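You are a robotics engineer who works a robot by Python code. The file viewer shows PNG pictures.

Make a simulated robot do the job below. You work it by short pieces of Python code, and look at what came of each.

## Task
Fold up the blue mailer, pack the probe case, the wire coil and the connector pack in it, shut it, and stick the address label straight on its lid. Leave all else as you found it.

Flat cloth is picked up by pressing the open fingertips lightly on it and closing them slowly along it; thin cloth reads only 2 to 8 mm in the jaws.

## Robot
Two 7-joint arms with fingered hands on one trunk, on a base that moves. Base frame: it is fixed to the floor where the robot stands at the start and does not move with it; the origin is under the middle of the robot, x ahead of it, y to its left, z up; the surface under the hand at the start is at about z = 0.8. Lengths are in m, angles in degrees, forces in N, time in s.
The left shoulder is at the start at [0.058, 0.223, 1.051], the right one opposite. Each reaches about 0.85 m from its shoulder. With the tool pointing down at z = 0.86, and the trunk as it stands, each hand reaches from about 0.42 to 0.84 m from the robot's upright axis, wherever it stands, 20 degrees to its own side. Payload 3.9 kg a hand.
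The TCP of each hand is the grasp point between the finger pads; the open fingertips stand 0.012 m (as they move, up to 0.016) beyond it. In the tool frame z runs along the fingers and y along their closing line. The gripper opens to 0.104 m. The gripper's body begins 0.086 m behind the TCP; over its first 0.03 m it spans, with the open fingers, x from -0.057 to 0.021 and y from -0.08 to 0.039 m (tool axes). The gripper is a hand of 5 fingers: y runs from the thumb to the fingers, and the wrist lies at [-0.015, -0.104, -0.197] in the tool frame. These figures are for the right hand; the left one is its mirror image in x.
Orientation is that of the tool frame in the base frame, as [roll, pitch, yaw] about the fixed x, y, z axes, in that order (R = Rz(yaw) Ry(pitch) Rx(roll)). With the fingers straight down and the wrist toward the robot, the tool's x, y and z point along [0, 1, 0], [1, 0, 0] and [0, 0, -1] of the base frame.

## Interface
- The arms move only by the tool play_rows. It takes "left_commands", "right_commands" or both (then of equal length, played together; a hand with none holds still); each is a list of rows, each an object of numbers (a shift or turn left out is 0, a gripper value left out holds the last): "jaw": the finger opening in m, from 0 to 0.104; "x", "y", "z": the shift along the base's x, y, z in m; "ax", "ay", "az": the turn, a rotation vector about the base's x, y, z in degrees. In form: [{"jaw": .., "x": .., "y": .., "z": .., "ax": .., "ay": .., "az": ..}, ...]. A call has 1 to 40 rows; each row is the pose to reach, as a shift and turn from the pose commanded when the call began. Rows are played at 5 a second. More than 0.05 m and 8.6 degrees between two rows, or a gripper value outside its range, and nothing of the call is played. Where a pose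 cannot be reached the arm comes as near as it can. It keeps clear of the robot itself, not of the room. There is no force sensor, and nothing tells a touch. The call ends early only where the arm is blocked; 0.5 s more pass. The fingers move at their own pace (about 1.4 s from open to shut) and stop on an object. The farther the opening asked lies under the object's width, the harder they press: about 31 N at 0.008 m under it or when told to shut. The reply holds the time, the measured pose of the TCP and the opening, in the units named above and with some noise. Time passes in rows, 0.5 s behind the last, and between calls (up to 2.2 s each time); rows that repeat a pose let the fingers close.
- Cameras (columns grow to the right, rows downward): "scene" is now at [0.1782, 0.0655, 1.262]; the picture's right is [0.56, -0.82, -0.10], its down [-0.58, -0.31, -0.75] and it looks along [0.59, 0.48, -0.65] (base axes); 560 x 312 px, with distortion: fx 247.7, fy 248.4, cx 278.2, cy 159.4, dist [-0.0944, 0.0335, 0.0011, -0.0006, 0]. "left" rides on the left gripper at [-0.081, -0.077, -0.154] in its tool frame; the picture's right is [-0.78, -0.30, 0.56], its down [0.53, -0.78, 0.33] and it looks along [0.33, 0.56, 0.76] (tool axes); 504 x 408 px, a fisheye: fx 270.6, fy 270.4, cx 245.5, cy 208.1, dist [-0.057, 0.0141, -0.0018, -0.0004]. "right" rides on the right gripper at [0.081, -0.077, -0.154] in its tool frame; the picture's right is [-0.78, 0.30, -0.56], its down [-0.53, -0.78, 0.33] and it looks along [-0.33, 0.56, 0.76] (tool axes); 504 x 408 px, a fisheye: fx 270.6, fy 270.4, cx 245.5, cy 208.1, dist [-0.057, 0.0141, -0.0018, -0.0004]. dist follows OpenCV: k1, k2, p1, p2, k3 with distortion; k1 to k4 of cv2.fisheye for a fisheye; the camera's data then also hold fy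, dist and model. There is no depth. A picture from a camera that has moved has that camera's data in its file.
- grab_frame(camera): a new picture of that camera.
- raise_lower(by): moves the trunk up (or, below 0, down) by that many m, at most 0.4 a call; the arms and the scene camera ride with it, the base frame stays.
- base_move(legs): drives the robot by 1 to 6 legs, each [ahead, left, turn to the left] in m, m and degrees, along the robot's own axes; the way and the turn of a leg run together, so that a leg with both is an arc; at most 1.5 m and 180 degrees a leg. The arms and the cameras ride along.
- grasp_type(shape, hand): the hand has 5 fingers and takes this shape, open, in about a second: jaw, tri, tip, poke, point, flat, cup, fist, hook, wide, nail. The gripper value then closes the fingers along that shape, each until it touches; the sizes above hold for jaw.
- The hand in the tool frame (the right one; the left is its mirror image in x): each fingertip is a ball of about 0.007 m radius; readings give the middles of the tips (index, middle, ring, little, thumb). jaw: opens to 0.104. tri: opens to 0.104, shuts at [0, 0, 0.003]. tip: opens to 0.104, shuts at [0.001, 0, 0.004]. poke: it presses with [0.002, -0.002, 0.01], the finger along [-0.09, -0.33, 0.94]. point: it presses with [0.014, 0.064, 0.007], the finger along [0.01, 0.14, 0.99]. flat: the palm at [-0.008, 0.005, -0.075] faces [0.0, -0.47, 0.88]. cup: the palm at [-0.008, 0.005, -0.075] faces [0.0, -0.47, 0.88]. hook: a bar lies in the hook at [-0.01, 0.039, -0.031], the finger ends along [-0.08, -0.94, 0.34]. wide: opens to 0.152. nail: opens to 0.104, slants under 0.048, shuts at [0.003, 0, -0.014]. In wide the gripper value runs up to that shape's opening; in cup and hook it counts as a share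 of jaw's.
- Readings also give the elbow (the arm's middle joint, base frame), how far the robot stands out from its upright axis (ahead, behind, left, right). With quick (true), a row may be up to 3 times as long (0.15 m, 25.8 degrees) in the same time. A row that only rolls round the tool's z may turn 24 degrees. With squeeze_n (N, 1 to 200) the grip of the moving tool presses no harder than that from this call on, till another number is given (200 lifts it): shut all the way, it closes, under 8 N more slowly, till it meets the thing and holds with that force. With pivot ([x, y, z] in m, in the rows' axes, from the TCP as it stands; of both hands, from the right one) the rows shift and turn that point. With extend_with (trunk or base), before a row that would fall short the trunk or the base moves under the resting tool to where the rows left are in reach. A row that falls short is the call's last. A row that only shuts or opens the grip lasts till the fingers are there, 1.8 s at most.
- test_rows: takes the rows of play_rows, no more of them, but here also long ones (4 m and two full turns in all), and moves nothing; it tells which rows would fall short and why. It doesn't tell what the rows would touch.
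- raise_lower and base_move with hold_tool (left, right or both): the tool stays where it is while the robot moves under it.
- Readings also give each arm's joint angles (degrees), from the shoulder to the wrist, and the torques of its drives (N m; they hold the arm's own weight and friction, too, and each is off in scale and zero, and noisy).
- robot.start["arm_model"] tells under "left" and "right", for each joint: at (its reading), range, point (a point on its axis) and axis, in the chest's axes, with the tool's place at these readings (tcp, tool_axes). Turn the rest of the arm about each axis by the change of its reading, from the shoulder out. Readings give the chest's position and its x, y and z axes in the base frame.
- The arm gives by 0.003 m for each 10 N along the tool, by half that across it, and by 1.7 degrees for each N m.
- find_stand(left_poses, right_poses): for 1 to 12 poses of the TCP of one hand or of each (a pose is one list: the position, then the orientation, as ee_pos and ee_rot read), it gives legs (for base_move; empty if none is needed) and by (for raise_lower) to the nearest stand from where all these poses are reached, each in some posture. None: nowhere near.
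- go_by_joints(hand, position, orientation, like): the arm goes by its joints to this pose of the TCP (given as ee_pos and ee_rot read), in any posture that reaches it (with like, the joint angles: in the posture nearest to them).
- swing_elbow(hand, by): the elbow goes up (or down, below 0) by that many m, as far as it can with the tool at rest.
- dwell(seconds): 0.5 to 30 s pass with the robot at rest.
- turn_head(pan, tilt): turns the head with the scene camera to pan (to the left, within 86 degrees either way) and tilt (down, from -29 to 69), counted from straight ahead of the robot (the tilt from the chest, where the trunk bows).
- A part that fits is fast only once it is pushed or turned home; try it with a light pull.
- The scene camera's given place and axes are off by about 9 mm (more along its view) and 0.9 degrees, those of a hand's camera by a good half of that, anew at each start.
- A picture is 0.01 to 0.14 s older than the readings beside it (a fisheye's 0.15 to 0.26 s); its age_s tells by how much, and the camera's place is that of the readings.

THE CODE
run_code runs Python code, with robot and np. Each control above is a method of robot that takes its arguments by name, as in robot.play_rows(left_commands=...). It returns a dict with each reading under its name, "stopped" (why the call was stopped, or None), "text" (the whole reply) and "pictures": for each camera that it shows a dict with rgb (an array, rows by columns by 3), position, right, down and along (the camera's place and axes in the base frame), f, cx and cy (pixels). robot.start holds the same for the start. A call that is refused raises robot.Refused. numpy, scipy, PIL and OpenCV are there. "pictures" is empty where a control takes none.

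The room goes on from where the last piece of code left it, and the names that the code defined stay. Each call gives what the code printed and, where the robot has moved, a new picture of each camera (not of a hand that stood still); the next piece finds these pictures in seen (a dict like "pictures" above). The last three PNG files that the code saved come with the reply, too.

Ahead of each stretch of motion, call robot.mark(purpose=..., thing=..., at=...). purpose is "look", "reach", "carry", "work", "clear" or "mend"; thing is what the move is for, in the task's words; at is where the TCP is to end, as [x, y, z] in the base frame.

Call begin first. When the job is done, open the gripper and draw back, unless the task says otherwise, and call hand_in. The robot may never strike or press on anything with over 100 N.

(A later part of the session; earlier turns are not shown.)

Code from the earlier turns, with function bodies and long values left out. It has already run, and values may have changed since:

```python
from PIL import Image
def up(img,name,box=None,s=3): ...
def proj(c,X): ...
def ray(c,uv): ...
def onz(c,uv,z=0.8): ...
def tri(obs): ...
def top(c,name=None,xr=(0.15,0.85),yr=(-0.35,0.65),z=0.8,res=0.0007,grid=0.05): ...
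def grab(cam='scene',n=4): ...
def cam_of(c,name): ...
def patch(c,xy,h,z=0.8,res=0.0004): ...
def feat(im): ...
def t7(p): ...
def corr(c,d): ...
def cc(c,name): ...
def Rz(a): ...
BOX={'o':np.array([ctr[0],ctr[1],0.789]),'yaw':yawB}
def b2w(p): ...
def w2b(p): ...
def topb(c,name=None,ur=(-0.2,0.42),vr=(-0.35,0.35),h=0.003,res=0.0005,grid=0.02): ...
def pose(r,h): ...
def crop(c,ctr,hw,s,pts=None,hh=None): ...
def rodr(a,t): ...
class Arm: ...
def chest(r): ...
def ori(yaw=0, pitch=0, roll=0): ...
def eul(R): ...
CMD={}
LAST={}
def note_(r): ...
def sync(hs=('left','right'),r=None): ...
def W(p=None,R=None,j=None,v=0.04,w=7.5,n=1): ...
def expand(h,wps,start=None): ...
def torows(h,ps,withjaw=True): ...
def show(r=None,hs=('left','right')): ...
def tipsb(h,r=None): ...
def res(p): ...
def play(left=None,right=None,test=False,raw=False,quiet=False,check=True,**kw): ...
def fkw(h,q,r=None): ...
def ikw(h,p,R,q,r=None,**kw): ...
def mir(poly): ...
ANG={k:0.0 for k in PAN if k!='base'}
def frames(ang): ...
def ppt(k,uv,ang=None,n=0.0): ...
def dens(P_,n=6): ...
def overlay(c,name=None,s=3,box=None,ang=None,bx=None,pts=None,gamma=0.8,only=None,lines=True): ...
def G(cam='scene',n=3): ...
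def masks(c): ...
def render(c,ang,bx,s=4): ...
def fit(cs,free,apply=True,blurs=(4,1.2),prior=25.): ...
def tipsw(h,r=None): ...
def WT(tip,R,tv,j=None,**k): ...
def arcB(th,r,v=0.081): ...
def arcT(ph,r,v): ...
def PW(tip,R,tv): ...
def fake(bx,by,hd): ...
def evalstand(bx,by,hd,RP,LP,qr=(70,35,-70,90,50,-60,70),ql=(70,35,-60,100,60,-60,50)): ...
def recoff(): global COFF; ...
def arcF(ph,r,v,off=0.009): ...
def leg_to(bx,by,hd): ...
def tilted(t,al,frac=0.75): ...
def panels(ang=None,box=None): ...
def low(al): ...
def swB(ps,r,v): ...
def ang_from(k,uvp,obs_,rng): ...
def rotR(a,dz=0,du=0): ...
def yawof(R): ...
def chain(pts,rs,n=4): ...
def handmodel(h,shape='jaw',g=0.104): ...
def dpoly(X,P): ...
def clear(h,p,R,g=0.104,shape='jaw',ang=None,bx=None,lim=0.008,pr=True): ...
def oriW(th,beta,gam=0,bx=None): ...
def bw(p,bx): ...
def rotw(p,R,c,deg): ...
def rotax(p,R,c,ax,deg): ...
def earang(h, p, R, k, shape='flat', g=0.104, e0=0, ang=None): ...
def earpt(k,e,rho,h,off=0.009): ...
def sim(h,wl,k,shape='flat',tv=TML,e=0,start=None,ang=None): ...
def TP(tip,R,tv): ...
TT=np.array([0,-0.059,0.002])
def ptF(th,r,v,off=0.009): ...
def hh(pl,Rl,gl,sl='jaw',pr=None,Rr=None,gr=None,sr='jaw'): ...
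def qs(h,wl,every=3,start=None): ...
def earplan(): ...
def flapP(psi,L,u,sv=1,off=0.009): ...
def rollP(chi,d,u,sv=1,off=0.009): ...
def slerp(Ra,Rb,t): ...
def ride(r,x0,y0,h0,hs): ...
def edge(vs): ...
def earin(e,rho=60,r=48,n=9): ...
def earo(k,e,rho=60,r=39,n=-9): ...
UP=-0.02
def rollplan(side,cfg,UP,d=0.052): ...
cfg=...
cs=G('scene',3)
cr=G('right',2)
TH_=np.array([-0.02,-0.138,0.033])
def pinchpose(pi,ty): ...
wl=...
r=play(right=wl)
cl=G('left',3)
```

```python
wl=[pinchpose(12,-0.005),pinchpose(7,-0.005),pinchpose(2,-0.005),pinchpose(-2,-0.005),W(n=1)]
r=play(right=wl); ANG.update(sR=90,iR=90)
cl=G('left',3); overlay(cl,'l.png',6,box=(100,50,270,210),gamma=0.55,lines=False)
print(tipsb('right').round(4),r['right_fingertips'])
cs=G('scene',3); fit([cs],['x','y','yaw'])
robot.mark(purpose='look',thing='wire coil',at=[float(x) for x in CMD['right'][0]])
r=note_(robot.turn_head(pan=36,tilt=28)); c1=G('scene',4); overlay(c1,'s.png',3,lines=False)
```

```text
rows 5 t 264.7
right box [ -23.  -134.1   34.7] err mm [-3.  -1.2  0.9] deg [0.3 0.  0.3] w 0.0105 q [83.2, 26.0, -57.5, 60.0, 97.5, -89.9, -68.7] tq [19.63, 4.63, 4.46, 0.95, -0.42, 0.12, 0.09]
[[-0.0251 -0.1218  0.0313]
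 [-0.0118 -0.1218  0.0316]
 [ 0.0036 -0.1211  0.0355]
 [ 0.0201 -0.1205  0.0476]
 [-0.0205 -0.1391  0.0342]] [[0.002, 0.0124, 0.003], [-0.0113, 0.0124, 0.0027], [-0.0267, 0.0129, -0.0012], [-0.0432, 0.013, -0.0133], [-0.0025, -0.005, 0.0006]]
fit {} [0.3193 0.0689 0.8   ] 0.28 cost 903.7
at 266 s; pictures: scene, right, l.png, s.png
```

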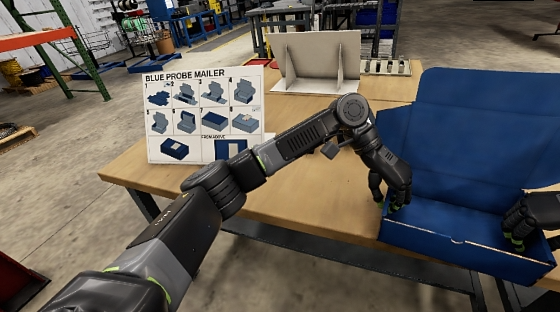

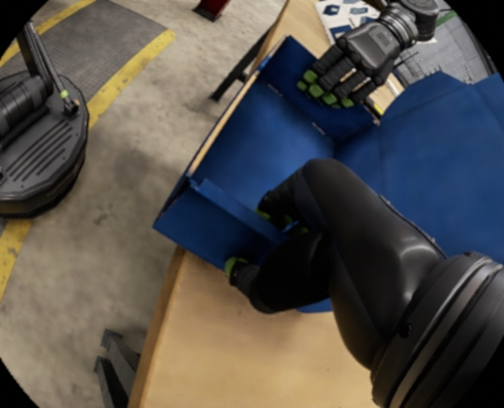

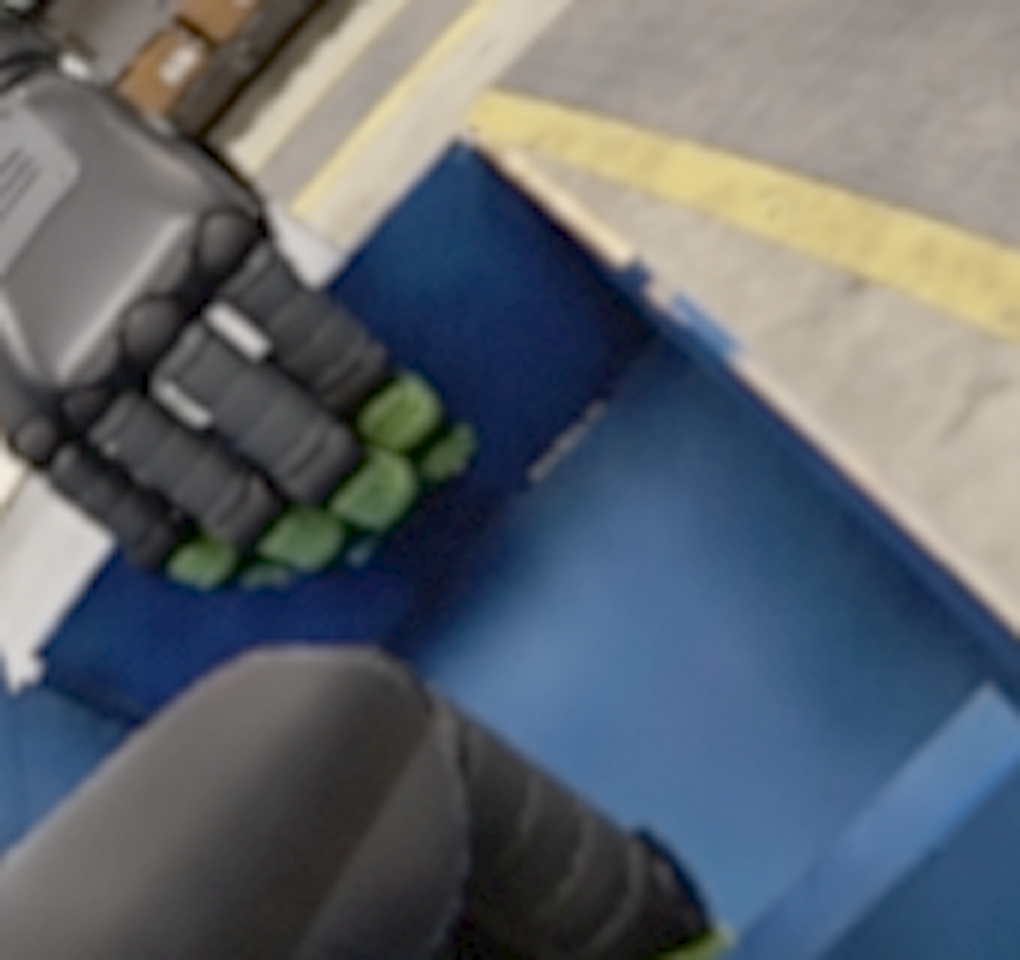

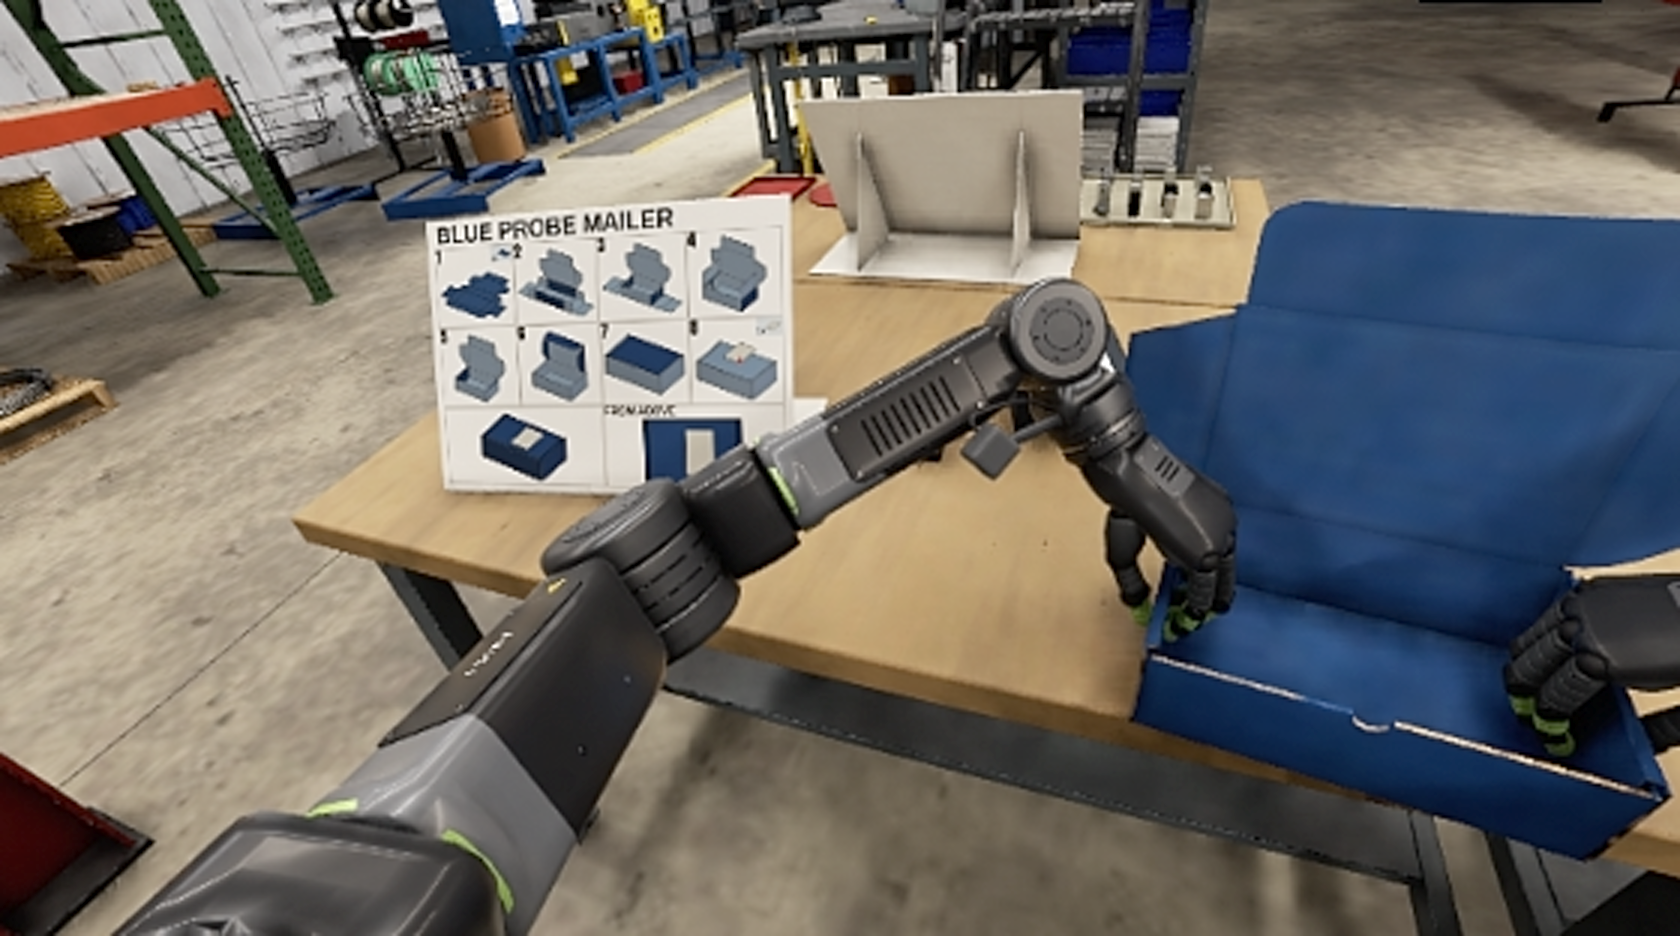

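```python
for nm,px,z in (('table FL',(293/3,519/3),0.8),('col',(152/3,843/3),0.0),('col2',(100/3,900/3),0.0),('pallet',(113/3,415/3),0.0),('rack',(330/3,302/3),0.0),('card BL',(444/3,490/3),0.8),('card foot',(828/3,398/3),0.8)): print(nm,onz(c1,px,z).round(3))
x,y,hd=LAST['robot x, y, heading']
robot.mark(purpose='carry',thing='blue mailer',at=[float(v) for v in CMD['right'][0]+Rz(np.radians(hd))@[0.06,0,0]])
r=note_(robot.base_move(legs=[[0.06,0,0]])); print(r['stopped'],r['robot x, y, heading'])
f,M=ride(r,x,y,hd,None); BOX['o']=f(BOX['o']); BOX['yaw']+=np.radians(r['robot x, y, heading'][2]-hd); sync()
wl=[W(b2w([-0.02,0.129,0.046]),None,0.045,n=3),W(b2w([-0.03,0.13,0.115]),None,v=0.03),W(b2w([-0.085,0.2,0.15]),ori(-60,10),v=0.04)]
wr=[W(b2w([-0.022,-0.129,0.037]),None,0.045,n=3),W(b2w([-0.03,-0.13,0.115]),None,v=0.03),W(b2w([-0.08,-0.15,0.17]),ori(60,5),0.07,v=0.04)]
robot.mark(purpose='clear',thing='blue mailer',at=[float(v) for v in wr[-1]['p']])
r=play(left=wl,right=wr)
cs=G('scene',3); cr=G('right',3); cl=G('left',3); fit([cs],['x','y','yaw','B']); overlay(cs,'s.png',3); overlay(cr,'r.png',2); overlay(cl,'l.png',2)
```

```text
table FL [[0.134 1.102 0.8  ]]
col [[-0.219  1.854  0.   ]]
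col2 [[-0.321  1.823  0.   ]]
pallet [[ 0.653  4.294 -0.   ]]
rack [[1.765 4.388 0.   ]]
card BL [[0.243 0.956 0.8  ]]
card foot [[0.555 0.612 0.8  ]]
None [-0.2338, 0.1452, -8.1]
rows 12 t 271.4
left box [-85.  197.4 151. ] err mm [ 0.  -2.6  1. ] deg [ 0.2 -0.1  0.1] w 0.0443 q [77.4, 60.9, -46.0, 118.8, 89.0, -69.0, 1.7] tq [12.05, 2.99, 5.87, 0.6, -0.05, 0.86, -0.05]
right box [ -79.1 -150.4  169.1] err mm [ 0.9 -0.4 -0.9] deg [-0.2 -0.2  0. ] w 0.0695 q [85.2, 45.8, -47.9, 95.8, 97.0, -81.9, -21.4] tq [15.13, 2.13, 5.12, 1.35, 0.25, 1.11, 0.06]
fit {'B': np.float64(85.9)} [0.3739 0.0583 0.8   ] 1.13 cost 686.7
at 271 s; pictures: scene, right, left, s.png, r.png, l.png
```

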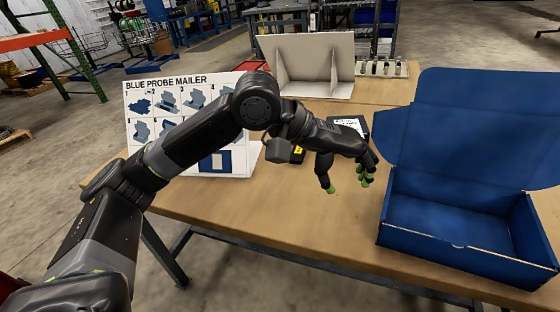

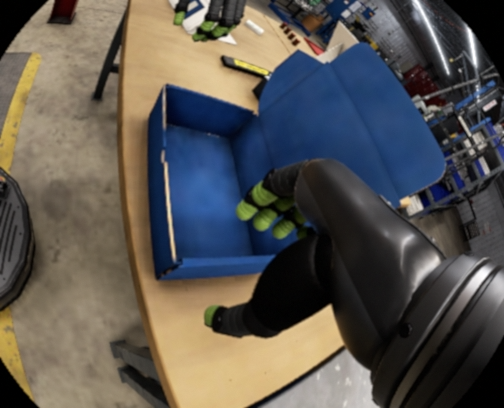

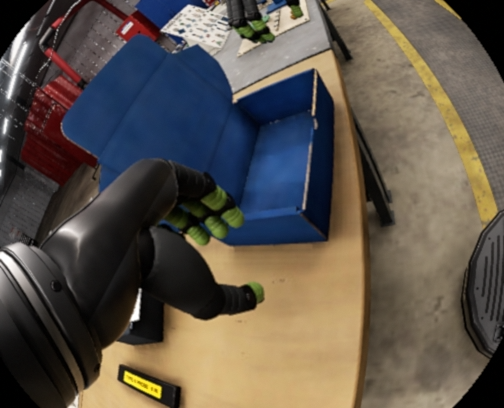

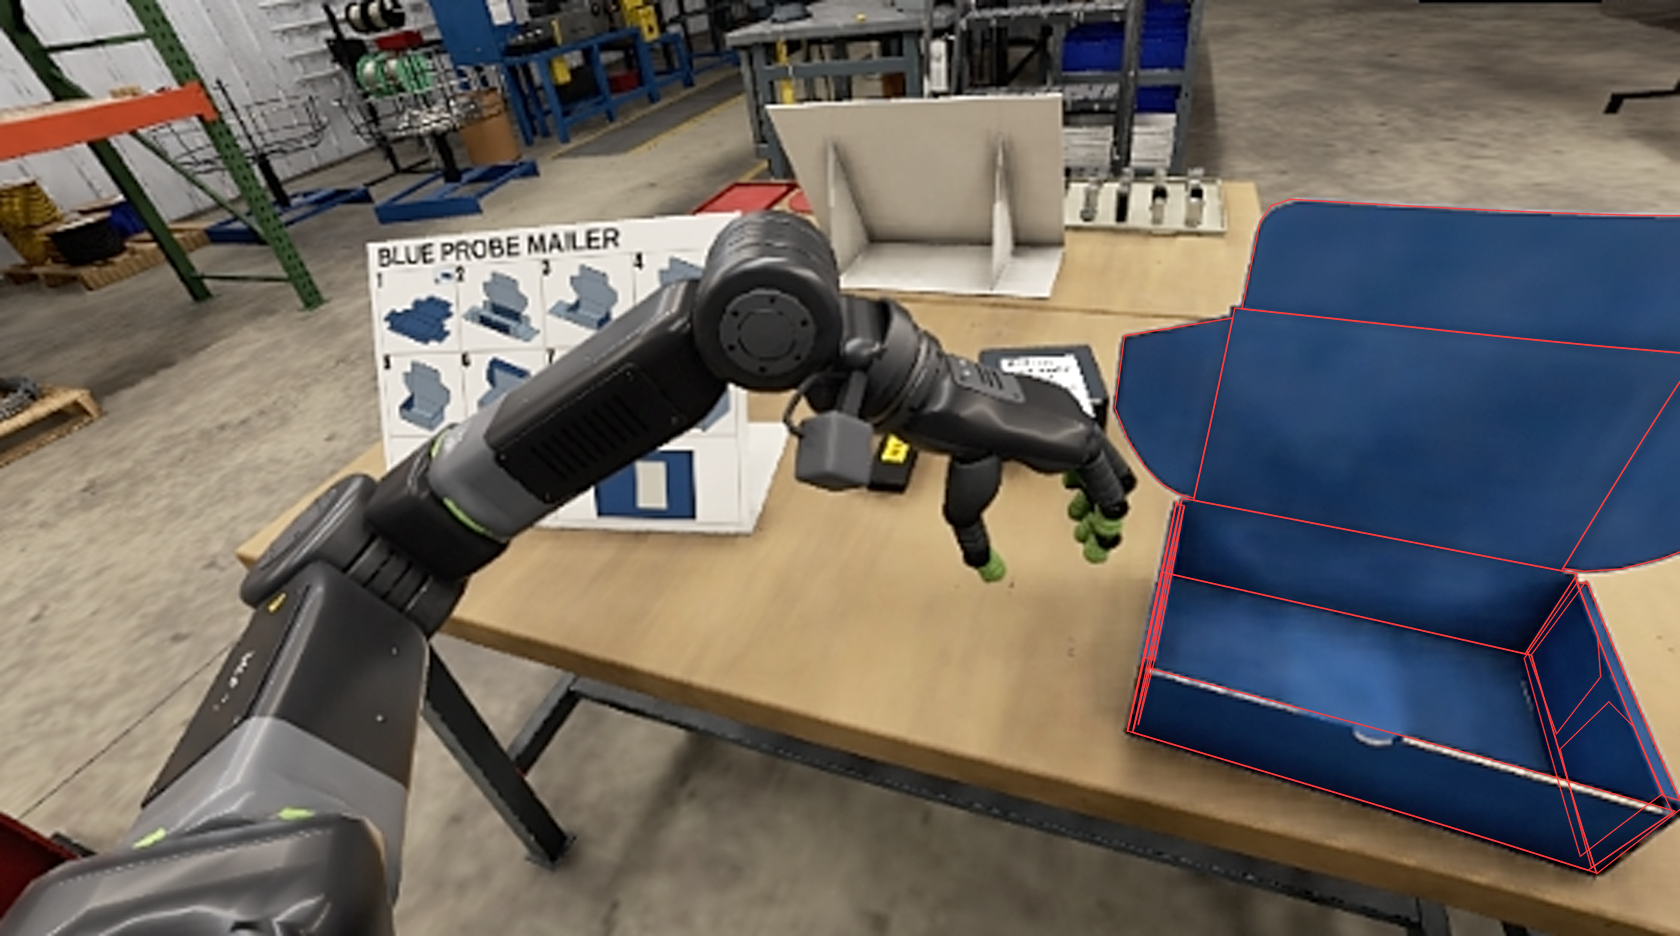

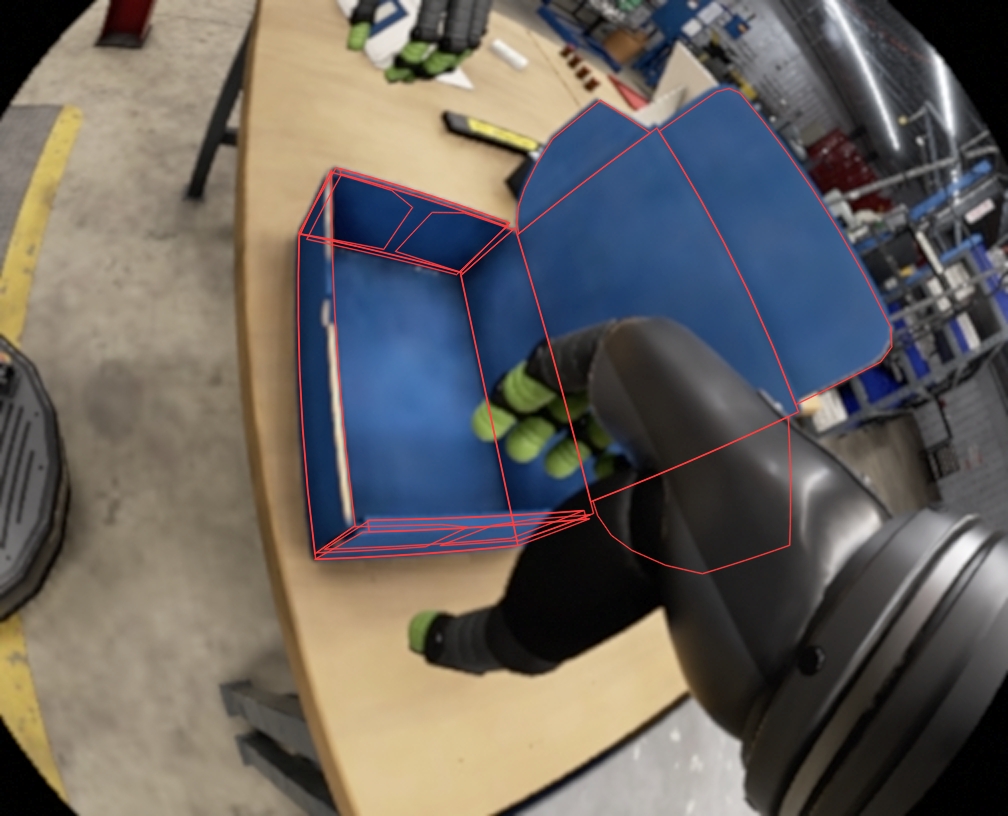

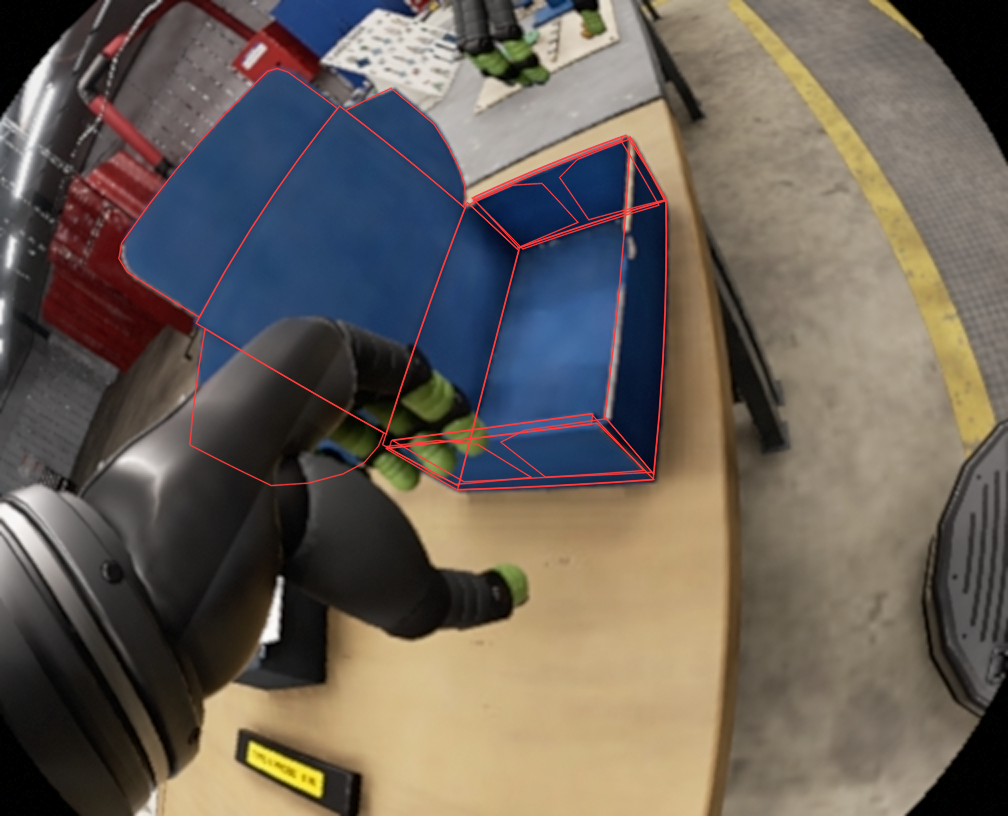

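```python
cr=G('right',6); cl=G('left',6)
overlay(cr,'r.png',9,box=(160,0,330,110),lines=False)
overlay(cl,'l.png',9,box=(90,270,210,408),lines=False)
print(LAST['stands out'],LAST['left_elbow'] if 'left_elbow' in LAST else [k for k in LAST])
```

```text
[0.623, 0.407, 0.587, 0.522] [0.0546, 0.61, 1.0023]
at 271 s; pictures: r.png, l.png
```

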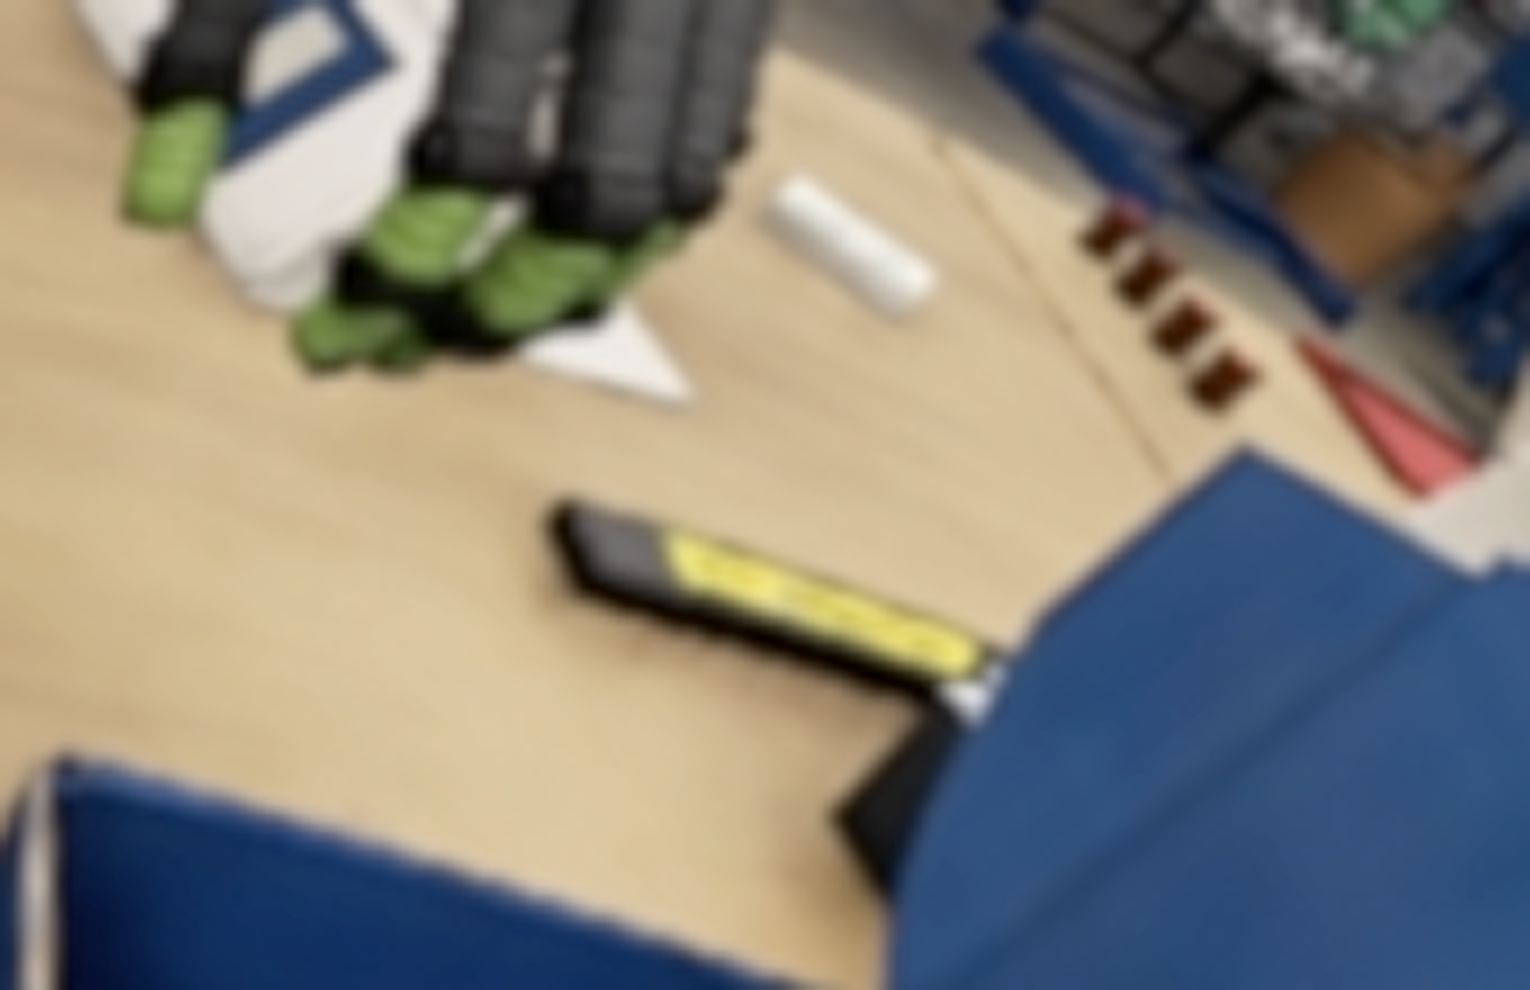

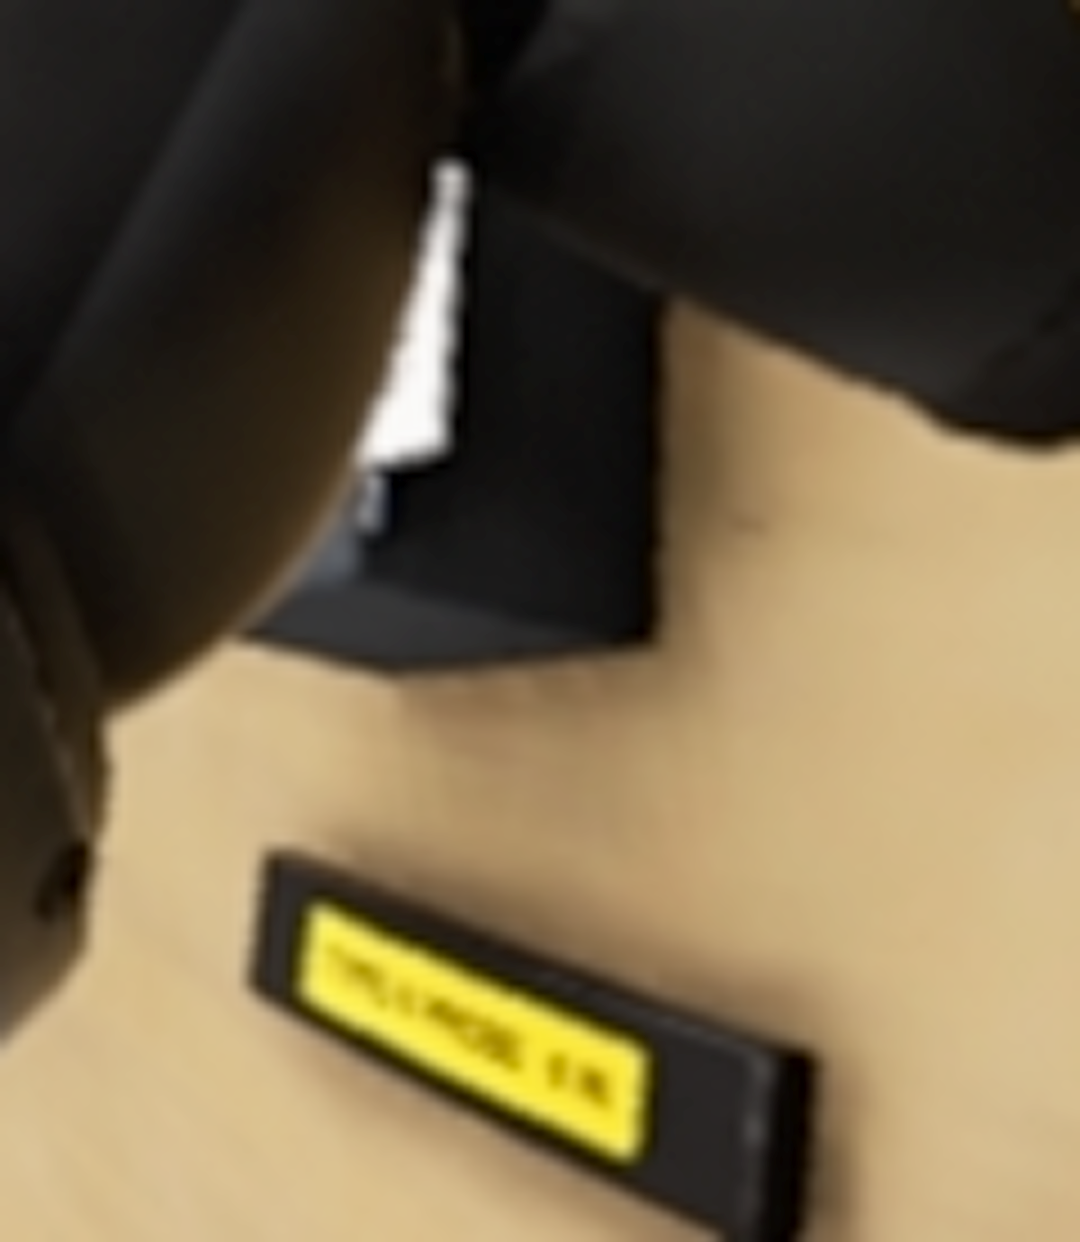

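```python
L=lambda x,y:(90+x/9-.44,270+y/9-.44); Rr_=lambda x,y:(160+x/9-.44,y/9-.44)
print('case near-right bottom',onz(cl,L(814,1052),0.8).round(4),onz(cr,Rr_(580,592),0.8).round(4))
for z in (0.815,0.82,0.825): print(z,[onz(cl,L(*p),z).round(3)[0,:2].tolist() for p in ((770,1052),(268,852),(250,988))],[onz(cr,Rr_(*p),z).round(3)[0,:2].tolist() for p in ((605,565),(570,503))])
print('pack',[onz(cr,Rr_(*p),z).round(3)[0,:2].tolist() for p,z in (((768,215),0.8),((895,315),0.8),((795,175),0.825),((938,275),0.825))])
print(robot.start['stands out'])
cs2=G('scene',4)
a=overlay(cl,None,3,box=(400,170,504,408),lines=False,gamma=0.5); b=overlay(cr,None,3,box=(0,130,104,368),lines=False,gamma=0.5); Image.fromarray(np.hstack([a,b])).save('base.png')
x,y,hd=LAST['robot x, y, heading']
for c_,pxs in ((cl,((461,305),(466,270),(480,235),(470,335),(490,355))),(cr,((35,245),(33,215),(28,275),(10,303),(15,180)))):
  for z in (0.1,0.2): print(z,[(Rz(np.radians(-hd))@(onz(c_,p,z)[0]-[x,y,0])).round(2)[:2].tolist() for p in pxs])
```

```text
case near-right bottom [[0.4796 0.439  0.8   ]] [[0.4798 0.443  0.8   ]]
0.815 [[0.474, 0.437], [0.662, 0.474], [0.657, 0.509]] [[0.477, 0.437], [0.47, 0.466]]
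0.82 [[0.468, 0.435], [0.653, 0.471], [0.648, 0.506]] [[0.473, 0.428], [0.465, 0.456]]
0.825 [[0.462, 0.432], [0.644, 0.467], [0.639, 0.502]] [[0.468, 0.418], [0.46, 0.446]]
pack [[0.64, 0.857], [0.7, 0.812], [0.636, 0.855], [0.708, 0.822]]
[0.514, 0.415, 0.623, 0.354]
0.1 [[0.25, 0.07], [0.26, -0.05], [0.2, -0.19], [0.19, 0.17], [0.09, 0.23]]
0.2 [[0.27, 0.08], [0.27, -0.03], [0.22, -0.15], [0.21, 0.17], [0.12, 0.23]]
0.1 [[0.27, 0.05], [0.23, 0.16], [0.26, -0.07], [0.19, -0.19], [0.1, 0.28]]
0.2 [[0.28, 0.02], [0.25, 0.12], [0.27, -0.08], [0.22, -0.19], [0.13, 0.23]]
at 271 s; pictures: base.png
```

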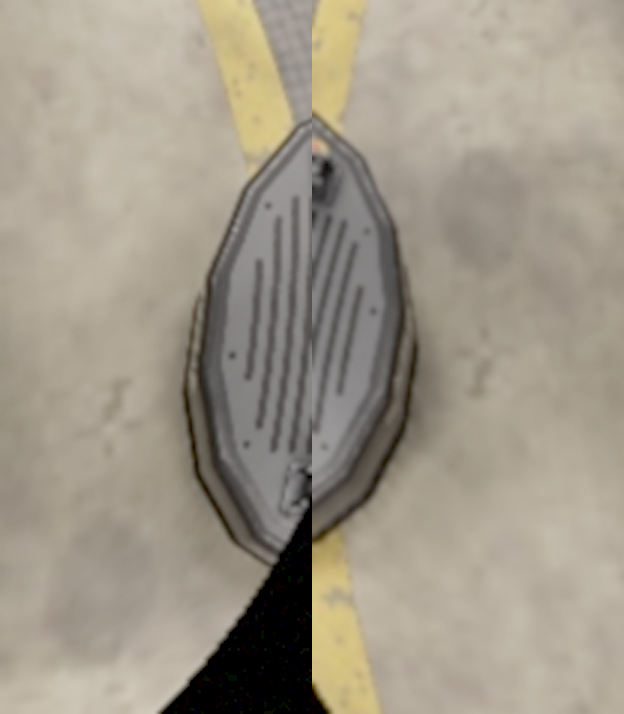

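```python
cBR=np.array([0.376,0.558,0.8]); cBL=np.array([0.244,0.957,0.8]); e_=(cBL-cBR)/np.linalg.norm(cBL-cBR); nb=np.array([e_[1],-e_[0],0])
# top corners from the picture with the head turned left
def rayplane(c,px,P0,n):
    o=c['position']; d=(onz(c,px,0.5)[0]-o); return o+d*((P0-o)@n)/(d@n)
tR=rayplane(c1,(790/3,195/3),cBR,e_); tL=rayplane(c1,(426/3,223/3),cBL,e_); print(tR,tL,(tR-cBR)@nb,np.linalg.norm(tR-cBR))
up_=np.array([0,0,0.283])+nb*0.09
OBS={'card':np.array([cBR,cBL,cBL+up_,cBR+up_]),'foot':np.array([cBR,cBL,cBL+nb*0.187,cBR+nb*0.187])+[0,0,0.002]}
for i,t in enumerate((0.085,0.335)): OBS['gus%d'%i]=np.array([cBR+e_*t,cBR+e_*t+nb*0.187,cBR+e_*t+up_*0.8])
d0=np.array([0.553,0.374,0.8]); d1=np.array([0.595,0.27,0.8]); dn=np.array([np.cos(np.radians(23)),np.sin(np.radians(23)),0])*0.14; Hd=np.array([0,0,0.085])
DB=[d0,d1,d1+dn,d0+dn]; OBS['dispT']=np.array(DB)+Hd
for i in range(4): OBS['disp%d'%i]=np.array([DB[i],DB[(i+1)%4],DB[(i+1)%4]+Hd,DB[i]+Hd])
def armclear(h,p,R,q,g=0.104,f=None,shape='jaw',lim=0.05,boxtoo=True,pr=True):
    q,e,a,Ps=ikw(h,p,R,q,f,it=80)
    parts={k:np.c_[S[:,:3]@R.T+p,S[:,3]] for k,S in handmodel(h,shape,g).items()}
    parts['upper']=chain([Ps[1],Ps[3]],[0.06,0.06],8); parts['fore']=chain([Ps[3],Ps[5]],[0.058,0.045],10)
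    O=dict(OBS); O.update(panels() if boxtoo else {}); out={}
    for k,S in parts.items():
        for n_,P in O.items():
            d=(dpoly(S[:,:3],P)-S[:,3]).min()
            if d<lim and d<out.get(k,(0,9))[1]: out[k]=(n_,round(float(d),3))
    if pr: print(h,q.round(),'e%.3f'%e,'elbow',Ps[3].round(2),out)
    return q
def oriw(yaw,pitch=0,roll=0): return ori(yaw-np.degrees(BOX['yaw']),pitch,roll)
qn=np.array([80,40,-50,90,97,-80,-40.])
for st in ((-0.09,0.60,30),(-0.09,0.56,35),(-0.08,0.52,45)):
    f=fake(*st); print(st)
    for p,R in (([0.56,0.473,0.812],oriw(101)),([0.56,0.473,0.93],oriw(101)),([0.43,0.42,0.96],oriw(80))): armclear('right',np.array(p),R,qn,0.06,f)
```

```text
[0.5302 0.609  1.0551] [0.3895 1.0051 1.0601] 0.16246511573575287 0.30242322155354584
(-0.09, 0.6, 30)
right [ 59.  74. -44.  80. 113. -82. -71.] e0.000 elbow [0.33 0.23 0.99] {'thumb': ('disp3', 0.033), 'palm': ('dispT', 0.046), 'wrist': ('disp3', 0.047), 'fore': ('wL', -0.0)}
right [ 79.  73. -47.  79. 113. -96. -61.] e0.000 elbow [0.34 0.24 1.02] {'fore': ('wL', 0.023)}
right [ 82. 108. -55. 114. 126. -75. -41.] e0.000 elbow [0.19 0.14 1.08] {}
(-0.09, 0.56, 35)
right [ 48.  78. -34.  85. 114. -78. -67.] e0.000 elbow [0.34 0.21 0.99] {'thumb': ('disp3', 0.033), 'palm': ('dispT', 0.046), 'wrist': ('disp3', 0.047), 'fore': ('wL', -0.015)}
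right [ 73.  78. -42.  83. 114. -92. -57.] e0.000 elbow [0.36 0.22 1.02] {'fore': ('wL', 0.012)}
right [ 86. 111. -59. 118. 125. -73. -36.] e0.000 elbow [0.21 0.12 1.08] {}
(-0.08, 0.52, 45)
right [ 61.  97. -62.  93. 129. -63. -71.] e0.000 elbow [0.36 0.19 1.07] {'thumb': ('disp3', 0.033), 'palm': ('dispT', 0.046), 'wrist': ('disp3', 0.047), 'fore': ('wL', -0.009)}
right [ 60.  97. -41.  91. 127. -80. -59.] e0.000 elbow [0.36 0.19 1.08] {'fore': ('T', 0.033)}
right [ 96. 124. -65. 124. 124. -74. -32.] e0.000 elbow [0.22 0.11 1.07] {}
at 271 s; pictures: none, as the robot has not moved
```

```python
up_=np.array([0,0,0.258])+nb*0.162
OBS['card']=np.array([cBR,cBL,cBL+up_,cBR+up_])
for i,t in enumerate((0.085,0.335)): OBS['gus%d'%i]=np.array([cBR+e_*t,cBR+e_*t+nb*0.187,cBR+e_*t+up_*0.75])
for st in ((-0.10,0.70,20),(-0.10,0.66,15),(-0.11,0.74,10),(-0.10,0.70,35),(-0.10,0.74,28)):
    f=fake(*st); print(st)
    for p,R in (([0.56,0.473,0.812],oriw(101,0,-6)),([0.43,0.44,0.95],oriw(80))): armclear('right',np.array(p),R,qn,0.06,f)
print('pack')
for st in ((-0.08,0.52,60),(-0.08,0.58,60),(-0.07,0.5,75),(-0.09,0.64,50)):
    f=fake(*st); print(st)
    for yw,pi in ((55,0),(55,15),(90,15)): armclear('right',np.array([0.67,0.84,0.815]),oriw(yw,pi),qn,0.08,f)
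```

```text
(-0.1, 0.7, 20)
right [ 71.  67. -52.  69. 112. -85. -85.] e0.000 elbow [0.28 0.29 0.99] {'thumb': ('disp3', 0.034), 'wrist': ('disp3', 0.049), 'fore': ('wL', 0.041)}
right [ 61.  97. -37. 102. 127. -79. -52.] e0.000 elbow [0.16 0.22 1.08] {}
(-0.1, 0.66, 15)
right [ 79.  56. -60.  68. 110. -83. -80.] e0.000 elbow [0.29 0.27 0.98] {'thumb': ('disp3', 0.034), 'wrist': ('disp3', 0.049), 'fore': ('wL', 0.029)}
right [ 75.  80. -42. 104. 115. -85. -39.] e0.000 elbow [0.19 0.18 1.03] {}
(-0.11, 0.74, 10)
right [ 82.  49. -57.  51. 106. -92. -93.] e0.000 elbow [0.27 0.35 0.98] {'thumb': ('disp3', 0.034), 'wrist': ('disp3', 0.049)}
right [ 79.  75. -45.  91. 115. -92. -51.] e0.000 elbow [0.16 0.25 1.03] {}
(-0.1, 0.7, 35)
right [ 60.  95. -61.  76. 134. -74. -95.] e0.000 elbow [0.28 0.3  1.06] {'thumb': ('disp3', 0.034), 'wrist': ('disp3', 0.049), 'fore': ('wL', 0.048)}
right [ 91. 120. -68. 104. 129. -83. -58.] e0.000 elbow [0.14 0.25 1.08] {}
(-0.1, 0.74, 28)
right [ 44.  81. -30.  69. 119. -86. -92.] e0.000 elbow [0.27 0.33 1.01] {'thumb': ('disp3', 0.034), 'wrist': ('disp3', 0.049)}
right [ 85. 112. -63.  98. 130. -84. -62.] e0.000 elbow [0.14 0.27 1.08] {}
pack
(-0.08, 0.52, 60)
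right [ 69.  60. -46.  71.  65. -63.   9.] e0.000 elbow [0.47 0.49 0.97] {'upper': ('card', 0.041), 'fore': ('card', -0.015)}
right [ 53.  66. -36.  83.  58. -46.  17.] e0.000 elbow [0.46 0.44 0.95] {'fore': ('card', 0.002)}
right [ 59.  56. -25.  57.  94. -64. -51.] e0.000 elbow [0.46 0.49 0.94] {'upper': ('card', 0.035), 'fore': ('card', 0.015)}
(-0.08, 0.58, 60)
right [ 59.  70. -40.  79.  70. -61.   8.] e0.000 elbow [0.47 0.49 0.97] {'upper': ('card', 0.042), 'fore': ('card', -0.019)}
right [ 41.  78. -32.  90.  65. -39.  18.] e0.000 elbow [0.46 0.44 0.99] {'fore': ('card', -0.008)}
right [ 46.  63. -16.  64.  99. -65. -52.] e0.000 elbow [0.46 0.49 0.94] {'upper': ('card', 0.029), 'fore': ('card', 0.01)}
(-0.07, 0.5, 75)
right [ 39.  86. -30.  80.  77. -52.  15.] e0.000 elbow [0.49 0.48 1.02] {'fore': ('card', -0.017)}
right [ 40.  97. -49.  90.  65. -23.  38.] e0.000 elbow [0.48 0.44 1.07] {'fore': ('card', -0.017)}
right [ 21.  87. -20.  66. 136. -45. -61.] e0.000 elbow [0.48 0.47 1.03] {'fore': ('card', 0.022)}
(-0.09, 0.64, 50)
right [ 68.  61. -46.  76.  70. -63.   3.] e0.000 elbow [0.44 0.5  0.97] {'upper': ('card', 0.026), 'fore': ('card', -0.034)}
right [ 51.  67. -35.  86.  67. -44.   7.] e0.000 elbow [0.43 0.46 0.95] {'fore': ('card', -0.018)}
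right [ 60.  56. -27.  59.  99. -69. -57.] e0.000 elbow [0.44 0.52 0.94] {'upper': ('card', 0.006), 'fore': ('card', -0.013)}
at 271 s; pictures: none, as the robot has not moved
```

```python
SC=(-0.10,0.72,14.)
def rel(p,R,frm,to):
    M=Rz(np.radians(to[2]-frm[2])); return np.array([to[0],to[1],0])+M@(np.array(p,float)-[frm[0],frm[1],0]),M@R
now=LAST['robot x, y, heading']
pr,Rr=rel([0.375,0.44,0.97],oriw(72,5),SC,now)
pl,Rl=rel([0.33,0.41,0.94],oriw(-40,8),(0,0,0),now)
leg=leg_to(*SC); print(leg)
def along(leg,t,st):
    th=np.radians(leg[2])*t; d=np.array([leg[0],leg[1],0])*t
    if abs(th)>1e-6: d=Rz(th/2)@d*np.sin(th/2)/(th/2)
    d=Rz(np.radians(st[2]))@d; return (st[0]+d[0],st[1]+d[1],st[2]+leg[2]*t)
for t in (0,0.25,0.5,0.65,0.8,1):
    s=along(leg,t,now); f=fake(*s); print(np.round(s,2))
    armclear('right',*rel(pr,Rr,now,s),LAST['right_joint angles'],0.06,f,lim=0.07); armclear('left',*rel(pl,Rl,now,s),LAST['left_joint angles'],0.045,f,lim=0.07)
r=play(left=[W(pl,Rl)],right=[W(pr,Rr,0.064)],test=True)
```

```text
[0.16401961620013863, 0.5706938470682631, 22.1]
[-0.23  0.15 -8.1 ]
right [ 76. 101. -49. 110. 130. -75. -46.] e0.000 elbow [-0.26 -0.4   1.08] {}
left [ 98. 119. -73. 126. 125. -64. -36.] e0.000 elbow [-0.22  0.67  1.06] {}
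[-0.18  0.28 -2.57]
right [ 76. 101. -49. 110. 130. -75. -46.] e0.000 elbow [-0.15 -0.26  1.08] {}
left [ 98. 119. -73. 126. 125. -64. -36.] e0.000 elbow [-0.21  0.81  1.06] {}
[-0.14  0.43  2.95]
right [ 76. 101. -49. 110. 130. -75. -46.] e0.000 elbow [-0.06 -0.11  1.08] {}
left [ 98. 119. -73. 126. 125. -64. -36.] e0.000 elbow [-0.22  0.95  1.06] {}
[-0.12  0.51  6.27]
right [ 76. 101. -49. 110. 130. -75. -46.] e0.000 elbow [-0.01 -0.02  1.08] {}
left [ 98. 119. -73. 126. 125. -64. -36.] e0.000 elbow [-0.23  1.03  1.06] {}
[-0.11  0.6   9.58]
right [ 76. 101. -49. 110. 130. -75. -46.] e0.000 elbow [0.03 0.08 1.08] {}
left [ 98. 119. -73. 126. 125. -64. -36.] e0.000 elbow [-0.25  1.11  1.06] {}
[-0.1   0.72 14.  ]
right [ 76. 101. -49. 110. 130. -75. -46.] e0.000 elbow [0.08 0.21 1.08] {}
left [ 98. 119. -73. 126. 125. -64. -36.] e0.000 elbow [-0.28  1.21  1.06] {}
8 rows: every row is in reach
left fingertips at the last pose, as now bent (base frame): [[0.166, 0.476, 0.941], [0.179, 0.488, 0.941], [0.191, 0.5, 0.945], [0.202, 0.509, 0.958], [0.13, 0.525, 0.934]]
right fingertips at the last pose, as now bent (base frame): [[0.124, -0.258, 0.969], [0.137, -0.269, 0.969], [0.15, -0.279, 0.974], [0.162, -0.289, 0.987], [0.074, -0.326, 0.963]]
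at 271 s; pictures: scene
```

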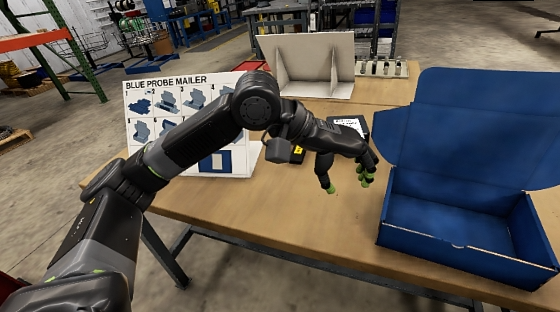

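```python
pr,Rr=rel([0.44,-0.38,0.93],oriw(25,20),(0,0,0),now)
pl,Rl=rel([0.46,0.36,0.93],oriw(-25,22),(0,0,0),now)
def legs_to(sts,st):
    out=[]
    for s in sts:
        dth=np.radians(s[2]-st[2]); d=Rz(np.radians(st[2])).T@np.array([s[0]-st[0],s[1]-st[1],0])
        if abs(dth)>1e-4: d=Rz(-dth/2)@d*(dth/2)/np.sin(dth/2)
        out.append([float(d[0]),float(d[1]),float(s[2]-st[2])]); st=s
    return out
def checklegs(legs,st,hands,ts=(0.33,0.66,1),lim=0.07):
    s0=st
    for leg in legs:
        for t in ts:
            s=along(leg,t,s0); f=fake(*s); print(np.round(s,2))
            for h,(p,R,g) in hands.items(): armclear(h,*rel(p,R,st,s),LAST[h+'_joint angles'],g,f,lim=lim)
        s0=along(leg,1,s0)
legs=legs_to([(-0.25,0.63,4),SC],now); print(legs)
checklegs(legs,now,{'right':(pr,Rr,0.064),'left':(pl,Rl,0.045)})
```

```text
[[-0.03379434825192317, 0.4848034739737206, 12.1], [0.16243844770556148, 0.06550989697540455, 10.0]]
[-0.23  0.31 -4.11]
right [ 81. 110. -69. 126. 110. -32. -16.] e0.000 elbow [-0.26 -0.22  1.09] {}
left [ 68. 106. -58. 128. 100. -26.  -3.] e0.000 elbow [-0.16  0.85  1.1 ] {}
[-0.23  0.47 -0.11]
right [ 81. 110. -69. 126. 110. -32. -16.] e0.000 elbow [-0.23 -0.07  1.09] {'middle': ('F', 0.067), 'ring': ('F', 0.068)}
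left [ 68. 106. -58. 128. 100. -26.  -3.] e0.000 elbow [-0.2   1.01  1.1 ] {}
[-0.25  0.63  4.  ]
right [ 81. 110. -69. 126. 110. -32. -16.] e0.000 elbow [-0.21  0.1   1.09] {}
left [ 68. 106. -58. 128. 100. -26.  -3.] e0.000 elbow [-0.26  1.18  1.1 ] {}
[-0.2   0.66  7.3 ]
right [ 81. 110. -69. 126. 110. -32. -16.] e0.000 elbow [-0.13  0.13  1.09] {}
left [ 68. 106. -58. 128. 100. -26.  -3.] e0.000 elbow [-0.24  1.2   1.1 ] {}
[-0.15  0.69 10.6 ]
right [ 81. 110. -69. 126. 110. -32. -16.] e0.000 elbow [-0.05  0.16  1.09] {}
left [ 68. 106. -58. 128. 100. -26.  -3.] e0.000 elbow [-0.22  1.23  1.1 ] {}
[-0.1   0.72 14.  ]
right [ 81. 110. -69. 126. 110. -32. -16.] e0.000 elbow [0.03 0.2  1.09] {}
left [ 68. 106. -58. 128. 100. -26.  -3.] e0.000 elbow [-0.21  1.26  1.1 ] {}
at 271 s; pictures: none, as the robot has not moved
```

```python
pr,Rr=rel([0.46,-0.385,0.95],oriw(50,15),(0,0,0),now)
pl,Rl=rel([0.47,0.30,0.94],oriw(-35,22),(0,0,0),now)
checklegs(legs,now,{'right':(pr,Rr,0.064),'left':(pl,Rl,0.045)},ts=(0.5,0.8,1),lim=0.06)
```

```text
[-0.23  0.39 -2.05]
right [ 73.  96. -53. 105. 131. -60. -47.] e0.000 elbow [-0.17 -0.16  1.07] {}
left [ 57.  98. -43. 128. 102. -31.  -5.] e0.000 elbow [-0.14  0.94  1.08] {}
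[-0.24  0.53  1.58]
right [ 73.  96. -53. 105. 131. -60. -47.] e0.000 elbow [-0.15 -0.01  1.07] {}
left [ 57.  98. -43. 128. 102. -31.  -5.] e0.000 elbow [-0.18  1.09  1.08] {}
[-0.25  0.63  4.  ]
right [ 73.  96. -53. 105. 131. -60. -47.] e0.000 elbow [-0.14  0.09  1.07] {}
left [ 57.  98. -43. 128. 102. -31.  -5.] e0.000 elbow [-0.22  1.19  1.08] {}
[-0.17  0.67  9.  ]
right [ 73.  96. -53. 105. 131. -60. -47.] e0.000 elbow [-0.01  0.15  1.07] {}
left [ 57.  98. -43. 128. 102. -31.  -5.] e0.000 elbow [-0.19  1.23  1.08] {}
[-0.13  0.7  12.  ]
right [ 73.  96. -53. 105. 131. -60. -47.] e0.000 elbow [0.06 0.18 1.07] {}
left [ 57.  98. -43. 128. 102. -31.  -5.] e0.000 elbow [-0.17  1.26  1.08] {}
[-0.1   0.72 14.  ]
right [ 73.  96. -53. 105. 131. -60. -47.] e0.000 elbow [0.11 0.21 1.07] {}
left [ 57.  98. -43. 128. 102. -31.  -5.] e0.000 elbow [-0.16  1.28  1.08] {}
at 271 s; pictures: none, as the robot has not moved
```

```python
robot.mark(purpose='reach',thing='probe case',at=[0.56,0.473,0.812])
r=play(left=[W(pl,Rl)],right=[W(pr,Rr,0.064)])
print(r['left_elbow'],r['right_elbow'],r['stands out'])
```

```text
rows 7 t 274.0
left box [-96.7 316.4 141.8] err mm [-3.  -3.2  1.8] deg [0.1 0.1 0.2] w 0.0442 q [58.4, 97.5, -43.4, 128.6, 99.3, -31.5, -3.5] tq [5.69, 9.04, 5.89, -0.64, 0.1, 1.1, -0.11]
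right box [-213.3 -355.6  148.7] err mm [ 0.  -0.7 -1.3] deg [-0.3  0.4 -0.3] w 0.0639 q [55.0, 98.8, -39.4, 105.5, 135.2, -55.3, -50.9] tq [6.41, 10.34, 5.64, -1.06, 0.6, 0.91, 0.1]
[-0.113, 0.6837, 1.0855] [-0.2723, -0.4052, 1.0891] [0.526, 0.408, 0.625, 0.603]
at 274 s; pictures: scene, right, left
```

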